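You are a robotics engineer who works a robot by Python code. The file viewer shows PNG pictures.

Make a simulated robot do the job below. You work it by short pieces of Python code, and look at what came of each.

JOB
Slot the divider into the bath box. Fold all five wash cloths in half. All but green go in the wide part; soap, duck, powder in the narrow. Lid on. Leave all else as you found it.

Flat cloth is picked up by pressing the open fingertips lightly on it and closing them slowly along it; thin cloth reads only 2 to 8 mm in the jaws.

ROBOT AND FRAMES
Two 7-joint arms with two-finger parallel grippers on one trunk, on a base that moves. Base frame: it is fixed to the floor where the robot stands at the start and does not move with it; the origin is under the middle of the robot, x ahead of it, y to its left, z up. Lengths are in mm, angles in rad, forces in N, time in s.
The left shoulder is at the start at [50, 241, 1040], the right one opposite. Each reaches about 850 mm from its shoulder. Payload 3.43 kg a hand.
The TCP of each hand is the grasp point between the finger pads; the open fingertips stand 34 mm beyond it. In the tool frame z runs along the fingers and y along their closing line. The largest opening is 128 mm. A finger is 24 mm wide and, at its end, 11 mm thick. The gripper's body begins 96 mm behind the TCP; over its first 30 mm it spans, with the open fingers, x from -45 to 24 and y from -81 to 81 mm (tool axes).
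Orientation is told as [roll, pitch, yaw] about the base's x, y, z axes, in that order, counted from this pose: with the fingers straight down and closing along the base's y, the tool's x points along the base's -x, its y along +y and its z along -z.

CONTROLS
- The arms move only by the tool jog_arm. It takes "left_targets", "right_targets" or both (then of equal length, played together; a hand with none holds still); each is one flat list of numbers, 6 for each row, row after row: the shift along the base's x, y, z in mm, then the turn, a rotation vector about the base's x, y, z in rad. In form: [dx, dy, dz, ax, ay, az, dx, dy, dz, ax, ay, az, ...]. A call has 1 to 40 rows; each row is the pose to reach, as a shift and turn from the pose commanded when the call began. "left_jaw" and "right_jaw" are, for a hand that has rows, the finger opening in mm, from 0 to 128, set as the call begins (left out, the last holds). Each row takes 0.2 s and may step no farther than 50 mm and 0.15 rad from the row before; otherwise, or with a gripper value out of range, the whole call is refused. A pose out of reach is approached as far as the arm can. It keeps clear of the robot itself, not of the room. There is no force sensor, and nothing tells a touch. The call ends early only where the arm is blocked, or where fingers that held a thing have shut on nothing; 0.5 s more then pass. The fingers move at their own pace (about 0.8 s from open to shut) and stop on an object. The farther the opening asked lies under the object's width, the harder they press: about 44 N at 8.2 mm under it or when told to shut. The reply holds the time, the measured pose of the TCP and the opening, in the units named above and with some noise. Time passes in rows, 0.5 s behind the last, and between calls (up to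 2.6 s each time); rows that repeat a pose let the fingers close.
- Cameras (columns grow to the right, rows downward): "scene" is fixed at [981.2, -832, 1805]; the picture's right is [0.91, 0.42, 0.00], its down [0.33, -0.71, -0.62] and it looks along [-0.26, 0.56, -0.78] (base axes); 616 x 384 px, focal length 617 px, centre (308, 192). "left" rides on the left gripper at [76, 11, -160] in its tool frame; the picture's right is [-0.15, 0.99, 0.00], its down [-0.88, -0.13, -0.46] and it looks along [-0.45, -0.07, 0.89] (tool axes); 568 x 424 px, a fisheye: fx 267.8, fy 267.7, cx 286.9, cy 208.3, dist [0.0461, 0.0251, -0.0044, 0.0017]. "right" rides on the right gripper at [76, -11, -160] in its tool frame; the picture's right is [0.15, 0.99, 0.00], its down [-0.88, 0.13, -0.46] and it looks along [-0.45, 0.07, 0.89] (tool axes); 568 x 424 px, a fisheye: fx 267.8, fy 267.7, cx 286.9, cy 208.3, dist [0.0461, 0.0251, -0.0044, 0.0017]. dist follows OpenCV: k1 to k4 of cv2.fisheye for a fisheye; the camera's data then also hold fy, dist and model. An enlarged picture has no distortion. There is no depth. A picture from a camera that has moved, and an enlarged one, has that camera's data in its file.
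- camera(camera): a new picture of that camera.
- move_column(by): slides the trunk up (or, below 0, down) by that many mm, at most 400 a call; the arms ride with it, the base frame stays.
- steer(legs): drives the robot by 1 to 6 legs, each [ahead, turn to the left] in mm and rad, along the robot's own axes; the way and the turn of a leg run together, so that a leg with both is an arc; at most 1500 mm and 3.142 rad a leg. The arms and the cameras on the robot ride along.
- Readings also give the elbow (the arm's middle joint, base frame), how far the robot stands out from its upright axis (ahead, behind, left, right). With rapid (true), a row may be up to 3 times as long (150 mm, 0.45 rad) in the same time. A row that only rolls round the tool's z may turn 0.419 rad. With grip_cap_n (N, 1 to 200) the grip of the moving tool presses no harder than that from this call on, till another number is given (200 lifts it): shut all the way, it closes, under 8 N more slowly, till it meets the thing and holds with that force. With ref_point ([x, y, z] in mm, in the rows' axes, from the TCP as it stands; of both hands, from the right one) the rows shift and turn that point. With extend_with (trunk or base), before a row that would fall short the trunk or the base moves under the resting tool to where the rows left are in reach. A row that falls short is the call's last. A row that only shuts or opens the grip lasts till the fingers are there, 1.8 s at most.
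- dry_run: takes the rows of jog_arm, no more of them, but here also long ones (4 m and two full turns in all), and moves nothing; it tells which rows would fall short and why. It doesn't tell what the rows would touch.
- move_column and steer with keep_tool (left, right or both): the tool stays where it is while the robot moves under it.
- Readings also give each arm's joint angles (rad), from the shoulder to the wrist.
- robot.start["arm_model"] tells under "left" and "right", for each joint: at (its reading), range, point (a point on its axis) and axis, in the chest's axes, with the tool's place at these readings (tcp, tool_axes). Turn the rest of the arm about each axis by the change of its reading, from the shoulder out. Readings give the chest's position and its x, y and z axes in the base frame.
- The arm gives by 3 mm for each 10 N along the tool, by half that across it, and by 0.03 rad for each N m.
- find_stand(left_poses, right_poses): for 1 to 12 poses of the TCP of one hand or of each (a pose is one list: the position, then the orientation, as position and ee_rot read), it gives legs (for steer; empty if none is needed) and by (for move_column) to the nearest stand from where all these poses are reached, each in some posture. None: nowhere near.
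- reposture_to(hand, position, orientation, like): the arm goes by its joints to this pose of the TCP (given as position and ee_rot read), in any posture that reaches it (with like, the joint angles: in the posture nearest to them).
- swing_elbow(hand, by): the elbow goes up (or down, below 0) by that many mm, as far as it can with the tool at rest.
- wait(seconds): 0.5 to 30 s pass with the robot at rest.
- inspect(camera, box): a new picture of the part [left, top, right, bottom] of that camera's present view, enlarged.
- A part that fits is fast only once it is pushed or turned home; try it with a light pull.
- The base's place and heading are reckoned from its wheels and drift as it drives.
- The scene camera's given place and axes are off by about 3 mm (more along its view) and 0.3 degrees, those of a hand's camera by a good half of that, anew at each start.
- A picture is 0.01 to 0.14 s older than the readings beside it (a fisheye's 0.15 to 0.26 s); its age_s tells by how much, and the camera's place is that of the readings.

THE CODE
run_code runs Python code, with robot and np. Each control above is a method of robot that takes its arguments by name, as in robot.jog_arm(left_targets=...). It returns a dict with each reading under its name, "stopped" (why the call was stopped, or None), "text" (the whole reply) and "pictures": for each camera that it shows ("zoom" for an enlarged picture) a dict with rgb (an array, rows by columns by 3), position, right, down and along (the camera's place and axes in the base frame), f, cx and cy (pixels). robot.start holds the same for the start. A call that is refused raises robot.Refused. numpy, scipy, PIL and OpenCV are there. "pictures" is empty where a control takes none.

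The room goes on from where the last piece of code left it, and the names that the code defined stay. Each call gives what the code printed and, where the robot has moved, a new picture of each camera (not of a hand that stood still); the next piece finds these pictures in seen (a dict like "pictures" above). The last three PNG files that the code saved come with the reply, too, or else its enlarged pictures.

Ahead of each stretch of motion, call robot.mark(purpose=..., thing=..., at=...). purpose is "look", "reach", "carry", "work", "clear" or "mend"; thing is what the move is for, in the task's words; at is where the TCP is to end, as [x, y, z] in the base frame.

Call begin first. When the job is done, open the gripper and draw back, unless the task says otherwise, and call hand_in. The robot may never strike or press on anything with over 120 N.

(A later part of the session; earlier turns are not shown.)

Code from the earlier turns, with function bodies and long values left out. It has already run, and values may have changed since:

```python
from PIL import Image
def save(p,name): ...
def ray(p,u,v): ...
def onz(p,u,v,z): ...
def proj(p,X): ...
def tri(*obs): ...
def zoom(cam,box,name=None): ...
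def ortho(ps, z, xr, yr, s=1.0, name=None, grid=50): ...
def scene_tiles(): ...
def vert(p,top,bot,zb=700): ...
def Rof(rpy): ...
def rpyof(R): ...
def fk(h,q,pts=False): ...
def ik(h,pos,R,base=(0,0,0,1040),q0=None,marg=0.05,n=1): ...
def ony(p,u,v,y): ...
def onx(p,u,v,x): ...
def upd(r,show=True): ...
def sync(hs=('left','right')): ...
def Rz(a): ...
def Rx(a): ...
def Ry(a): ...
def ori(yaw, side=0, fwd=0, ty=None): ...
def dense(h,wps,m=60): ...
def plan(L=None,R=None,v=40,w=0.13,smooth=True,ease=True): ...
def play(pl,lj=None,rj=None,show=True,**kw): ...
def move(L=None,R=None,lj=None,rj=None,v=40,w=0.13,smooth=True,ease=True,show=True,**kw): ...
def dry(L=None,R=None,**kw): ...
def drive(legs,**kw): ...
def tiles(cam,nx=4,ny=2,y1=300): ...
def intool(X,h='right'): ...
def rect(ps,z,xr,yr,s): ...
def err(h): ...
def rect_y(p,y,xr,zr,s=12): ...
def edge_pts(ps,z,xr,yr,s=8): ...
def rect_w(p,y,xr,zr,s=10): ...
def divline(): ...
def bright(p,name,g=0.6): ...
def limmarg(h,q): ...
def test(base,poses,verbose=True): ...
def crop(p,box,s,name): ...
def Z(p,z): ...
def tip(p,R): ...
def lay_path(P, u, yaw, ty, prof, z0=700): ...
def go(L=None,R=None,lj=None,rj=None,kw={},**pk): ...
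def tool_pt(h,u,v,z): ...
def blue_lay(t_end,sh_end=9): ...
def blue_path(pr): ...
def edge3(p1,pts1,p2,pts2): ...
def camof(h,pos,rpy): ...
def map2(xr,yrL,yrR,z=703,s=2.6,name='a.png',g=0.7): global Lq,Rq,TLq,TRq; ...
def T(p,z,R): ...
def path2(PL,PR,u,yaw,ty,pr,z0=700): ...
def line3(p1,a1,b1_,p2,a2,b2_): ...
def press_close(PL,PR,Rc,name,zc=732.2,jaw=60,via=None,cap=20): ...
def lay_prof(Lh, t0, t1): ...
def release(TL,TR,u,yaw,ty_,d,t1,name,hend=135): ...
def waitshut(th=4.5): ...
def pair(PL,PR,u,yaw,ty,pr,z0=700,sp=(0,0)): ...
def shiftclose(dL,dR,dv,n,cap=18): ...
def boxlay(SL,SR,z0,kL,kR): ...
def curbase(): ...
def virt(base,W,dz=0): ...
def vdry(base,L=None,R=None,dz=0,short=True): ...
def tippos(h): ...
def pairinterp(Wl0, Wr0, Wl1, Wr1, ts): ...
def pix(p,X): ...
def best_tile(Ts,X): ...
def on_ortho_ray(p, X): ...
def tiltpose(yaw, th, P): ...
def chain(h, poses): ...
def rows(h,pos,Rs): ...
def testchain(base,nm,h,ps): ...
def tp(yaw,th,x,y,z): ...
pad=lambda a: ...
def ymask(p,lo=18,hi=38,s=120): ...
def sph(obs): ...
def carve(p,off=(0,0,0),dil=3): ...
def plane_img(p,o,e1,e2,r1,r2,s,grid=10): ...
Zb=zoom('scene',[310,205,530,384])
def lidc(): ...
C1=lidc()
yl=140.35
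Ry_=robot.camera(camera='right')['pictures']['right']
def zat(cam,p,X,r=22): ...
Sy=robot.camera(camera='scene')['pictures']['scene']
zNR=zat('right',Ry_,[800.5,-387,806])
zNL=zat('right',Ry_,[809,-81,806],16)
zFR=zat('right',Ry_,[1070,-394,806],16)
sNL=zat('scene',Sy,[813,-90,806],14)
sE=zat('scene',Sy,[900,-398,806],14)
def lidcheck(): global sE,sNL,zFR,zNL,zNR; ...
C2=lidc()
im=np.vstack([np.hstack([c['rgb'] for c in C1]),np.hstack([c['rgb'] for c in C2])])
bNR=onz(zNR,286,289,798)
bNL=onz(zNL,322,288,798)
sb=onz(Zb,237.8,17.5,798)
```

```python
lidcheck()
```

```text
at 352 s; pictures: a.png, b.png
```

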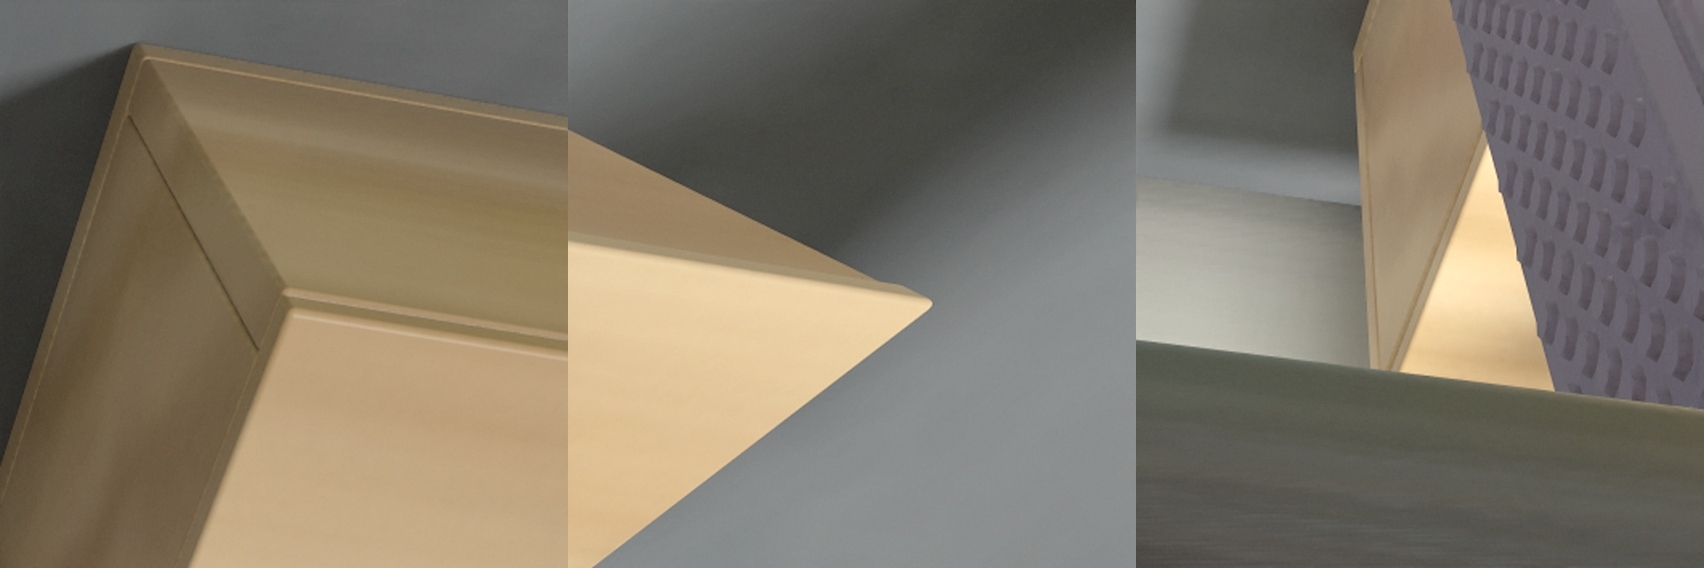

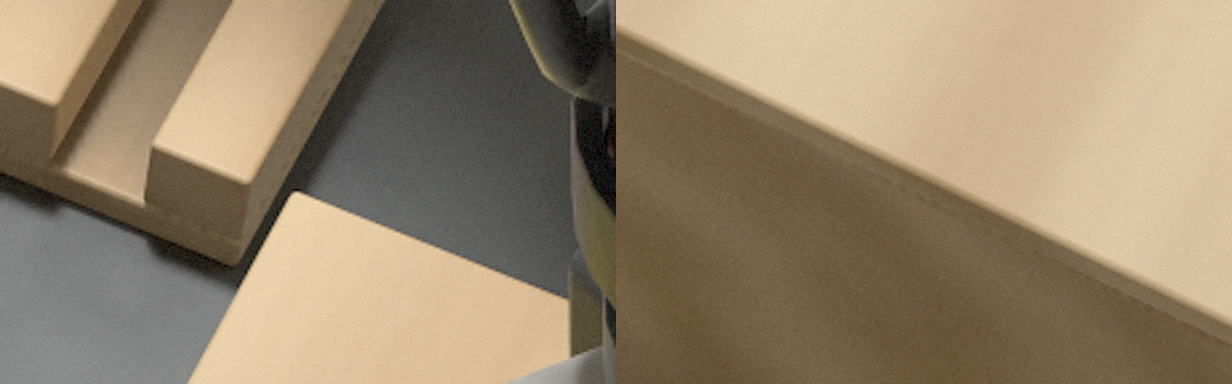

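```python
robot.mark(purpose='clear',thing='lid',at=[830,-90,960])
r=move([tp(yl,-15,940.7,-240.7,813.8)],None,v=4,ease=False,show=False)
r=move([(None,None)],None,lj=62,grip_cap_n=200,ease=False,show=False)
r=go([tp(yl,-15,931,-232.5,862),tp(yl,-12,885,-170,915),tp(yl-10,-8,820,-60,935)],None,v=[18,35,40])
```

```text
stopped: None | t 355.6
left [816.9, -55.9, 969.4] [-0.002, 0.147, 2.274] open 61.9 q [1.817, 0.442, -1.319, 1.84, -1.34, 1.726, 0.613] elb [754.0, 255.0, 1115.0]
right [831.9, -469.3, 913.4] [0.0, -0.26, -0.026] open 60.1 q [1.904, 1.354, -1.597, 2.039, -1.538, 1.604, -2.457] elb [532.0, -635.0, 1068.0]
base [417.5, -90.8, -0.029] chest [415.8, -91.9, 1040.5]
left err [-0.   0.5  0.7] [-0.004 -0.006 -0.001] rows 10
at 356 s; pictures: scene, left
```

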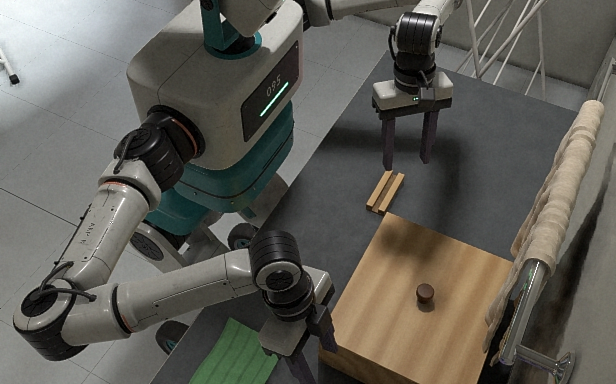

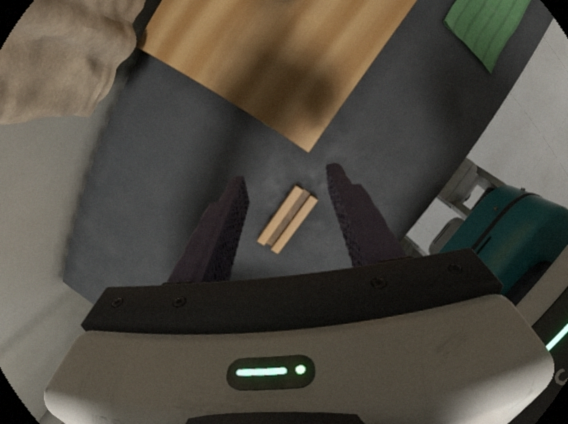

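```python
S0=robot.start['pictures']['scene']; S1=robot.camera(camera='scene')['pictures']['scene']
Image.fromarray(np.vstack([S0['rgb'],S1['rgb']])).resize((924,1152),Image.BICUBIC).save('a.png')
A=ortho([S0],798,(760,1160),(-440,-40),2,None,grid=20); B=ortho([S1],803,(760,1160),(-440,-40),2,None,grid=20)
bright({'rgb':np.hstack([A,B])},'b.png',.8)
z=zoom('scene',[165,300,305,384]); bright(z,'c.png',.7)
```

```text
at 356 s; pictures: a.png, b.png, c.png
```

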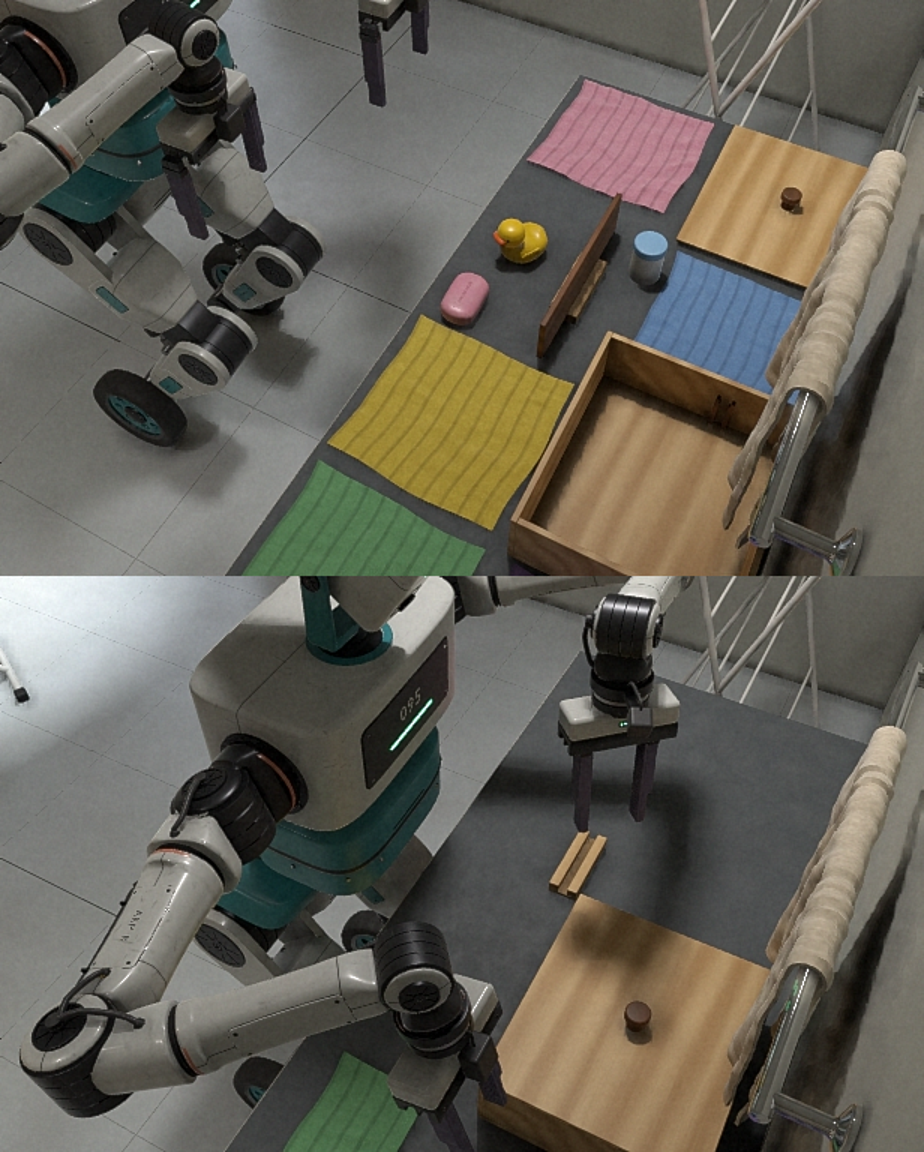

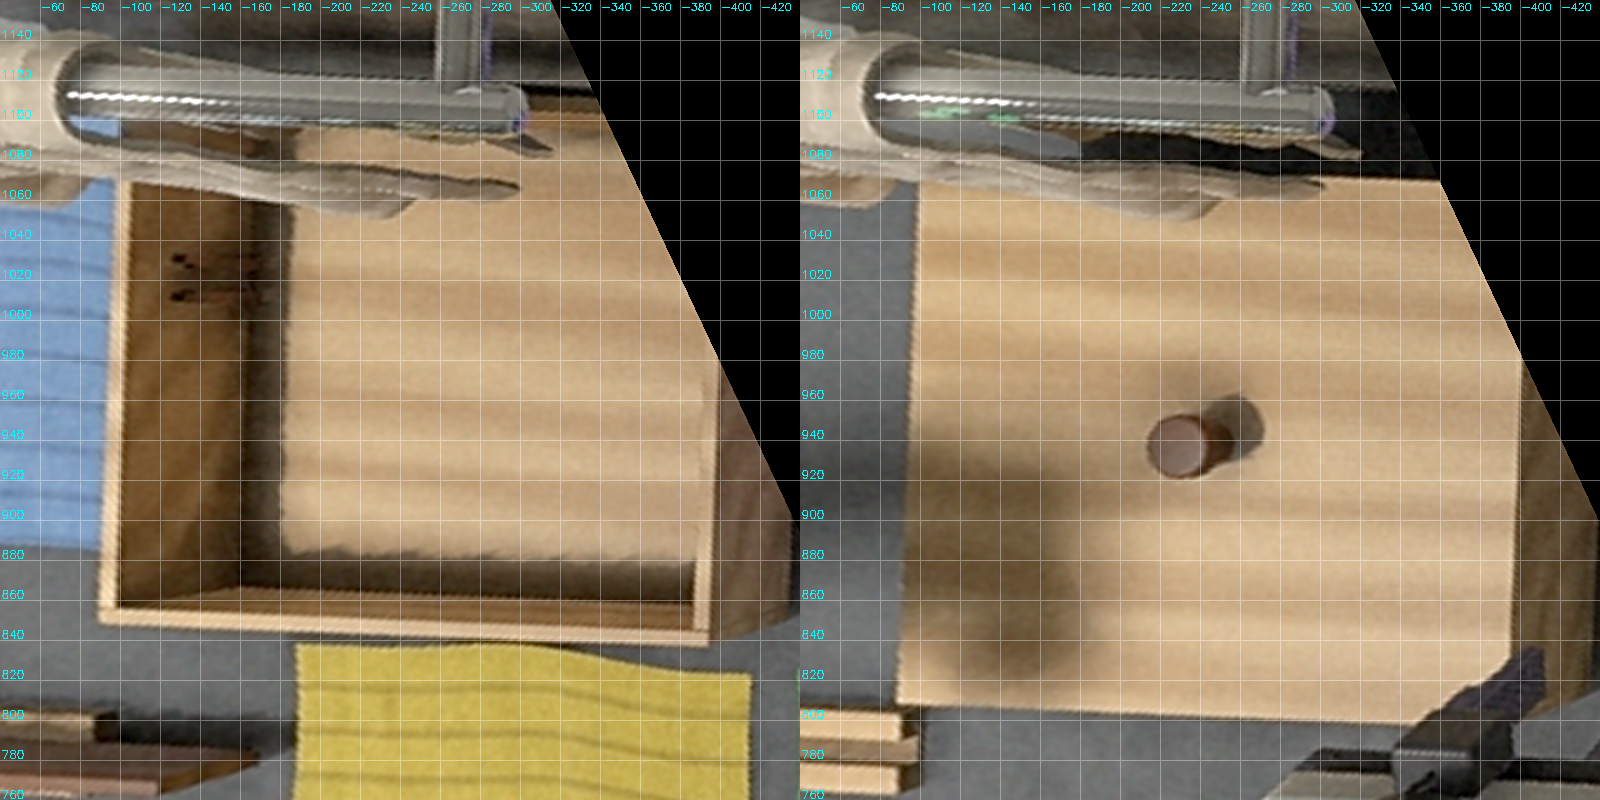

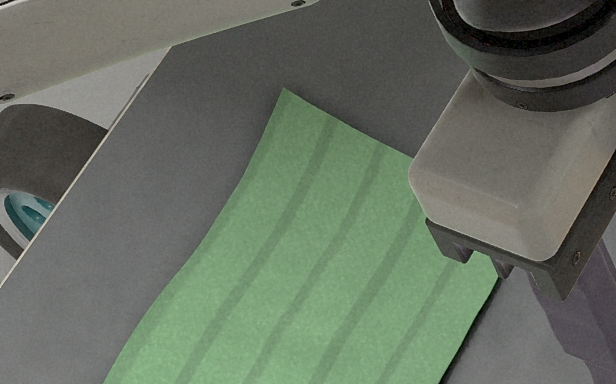

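Request:
hand_in()

```text
Handed in.
```

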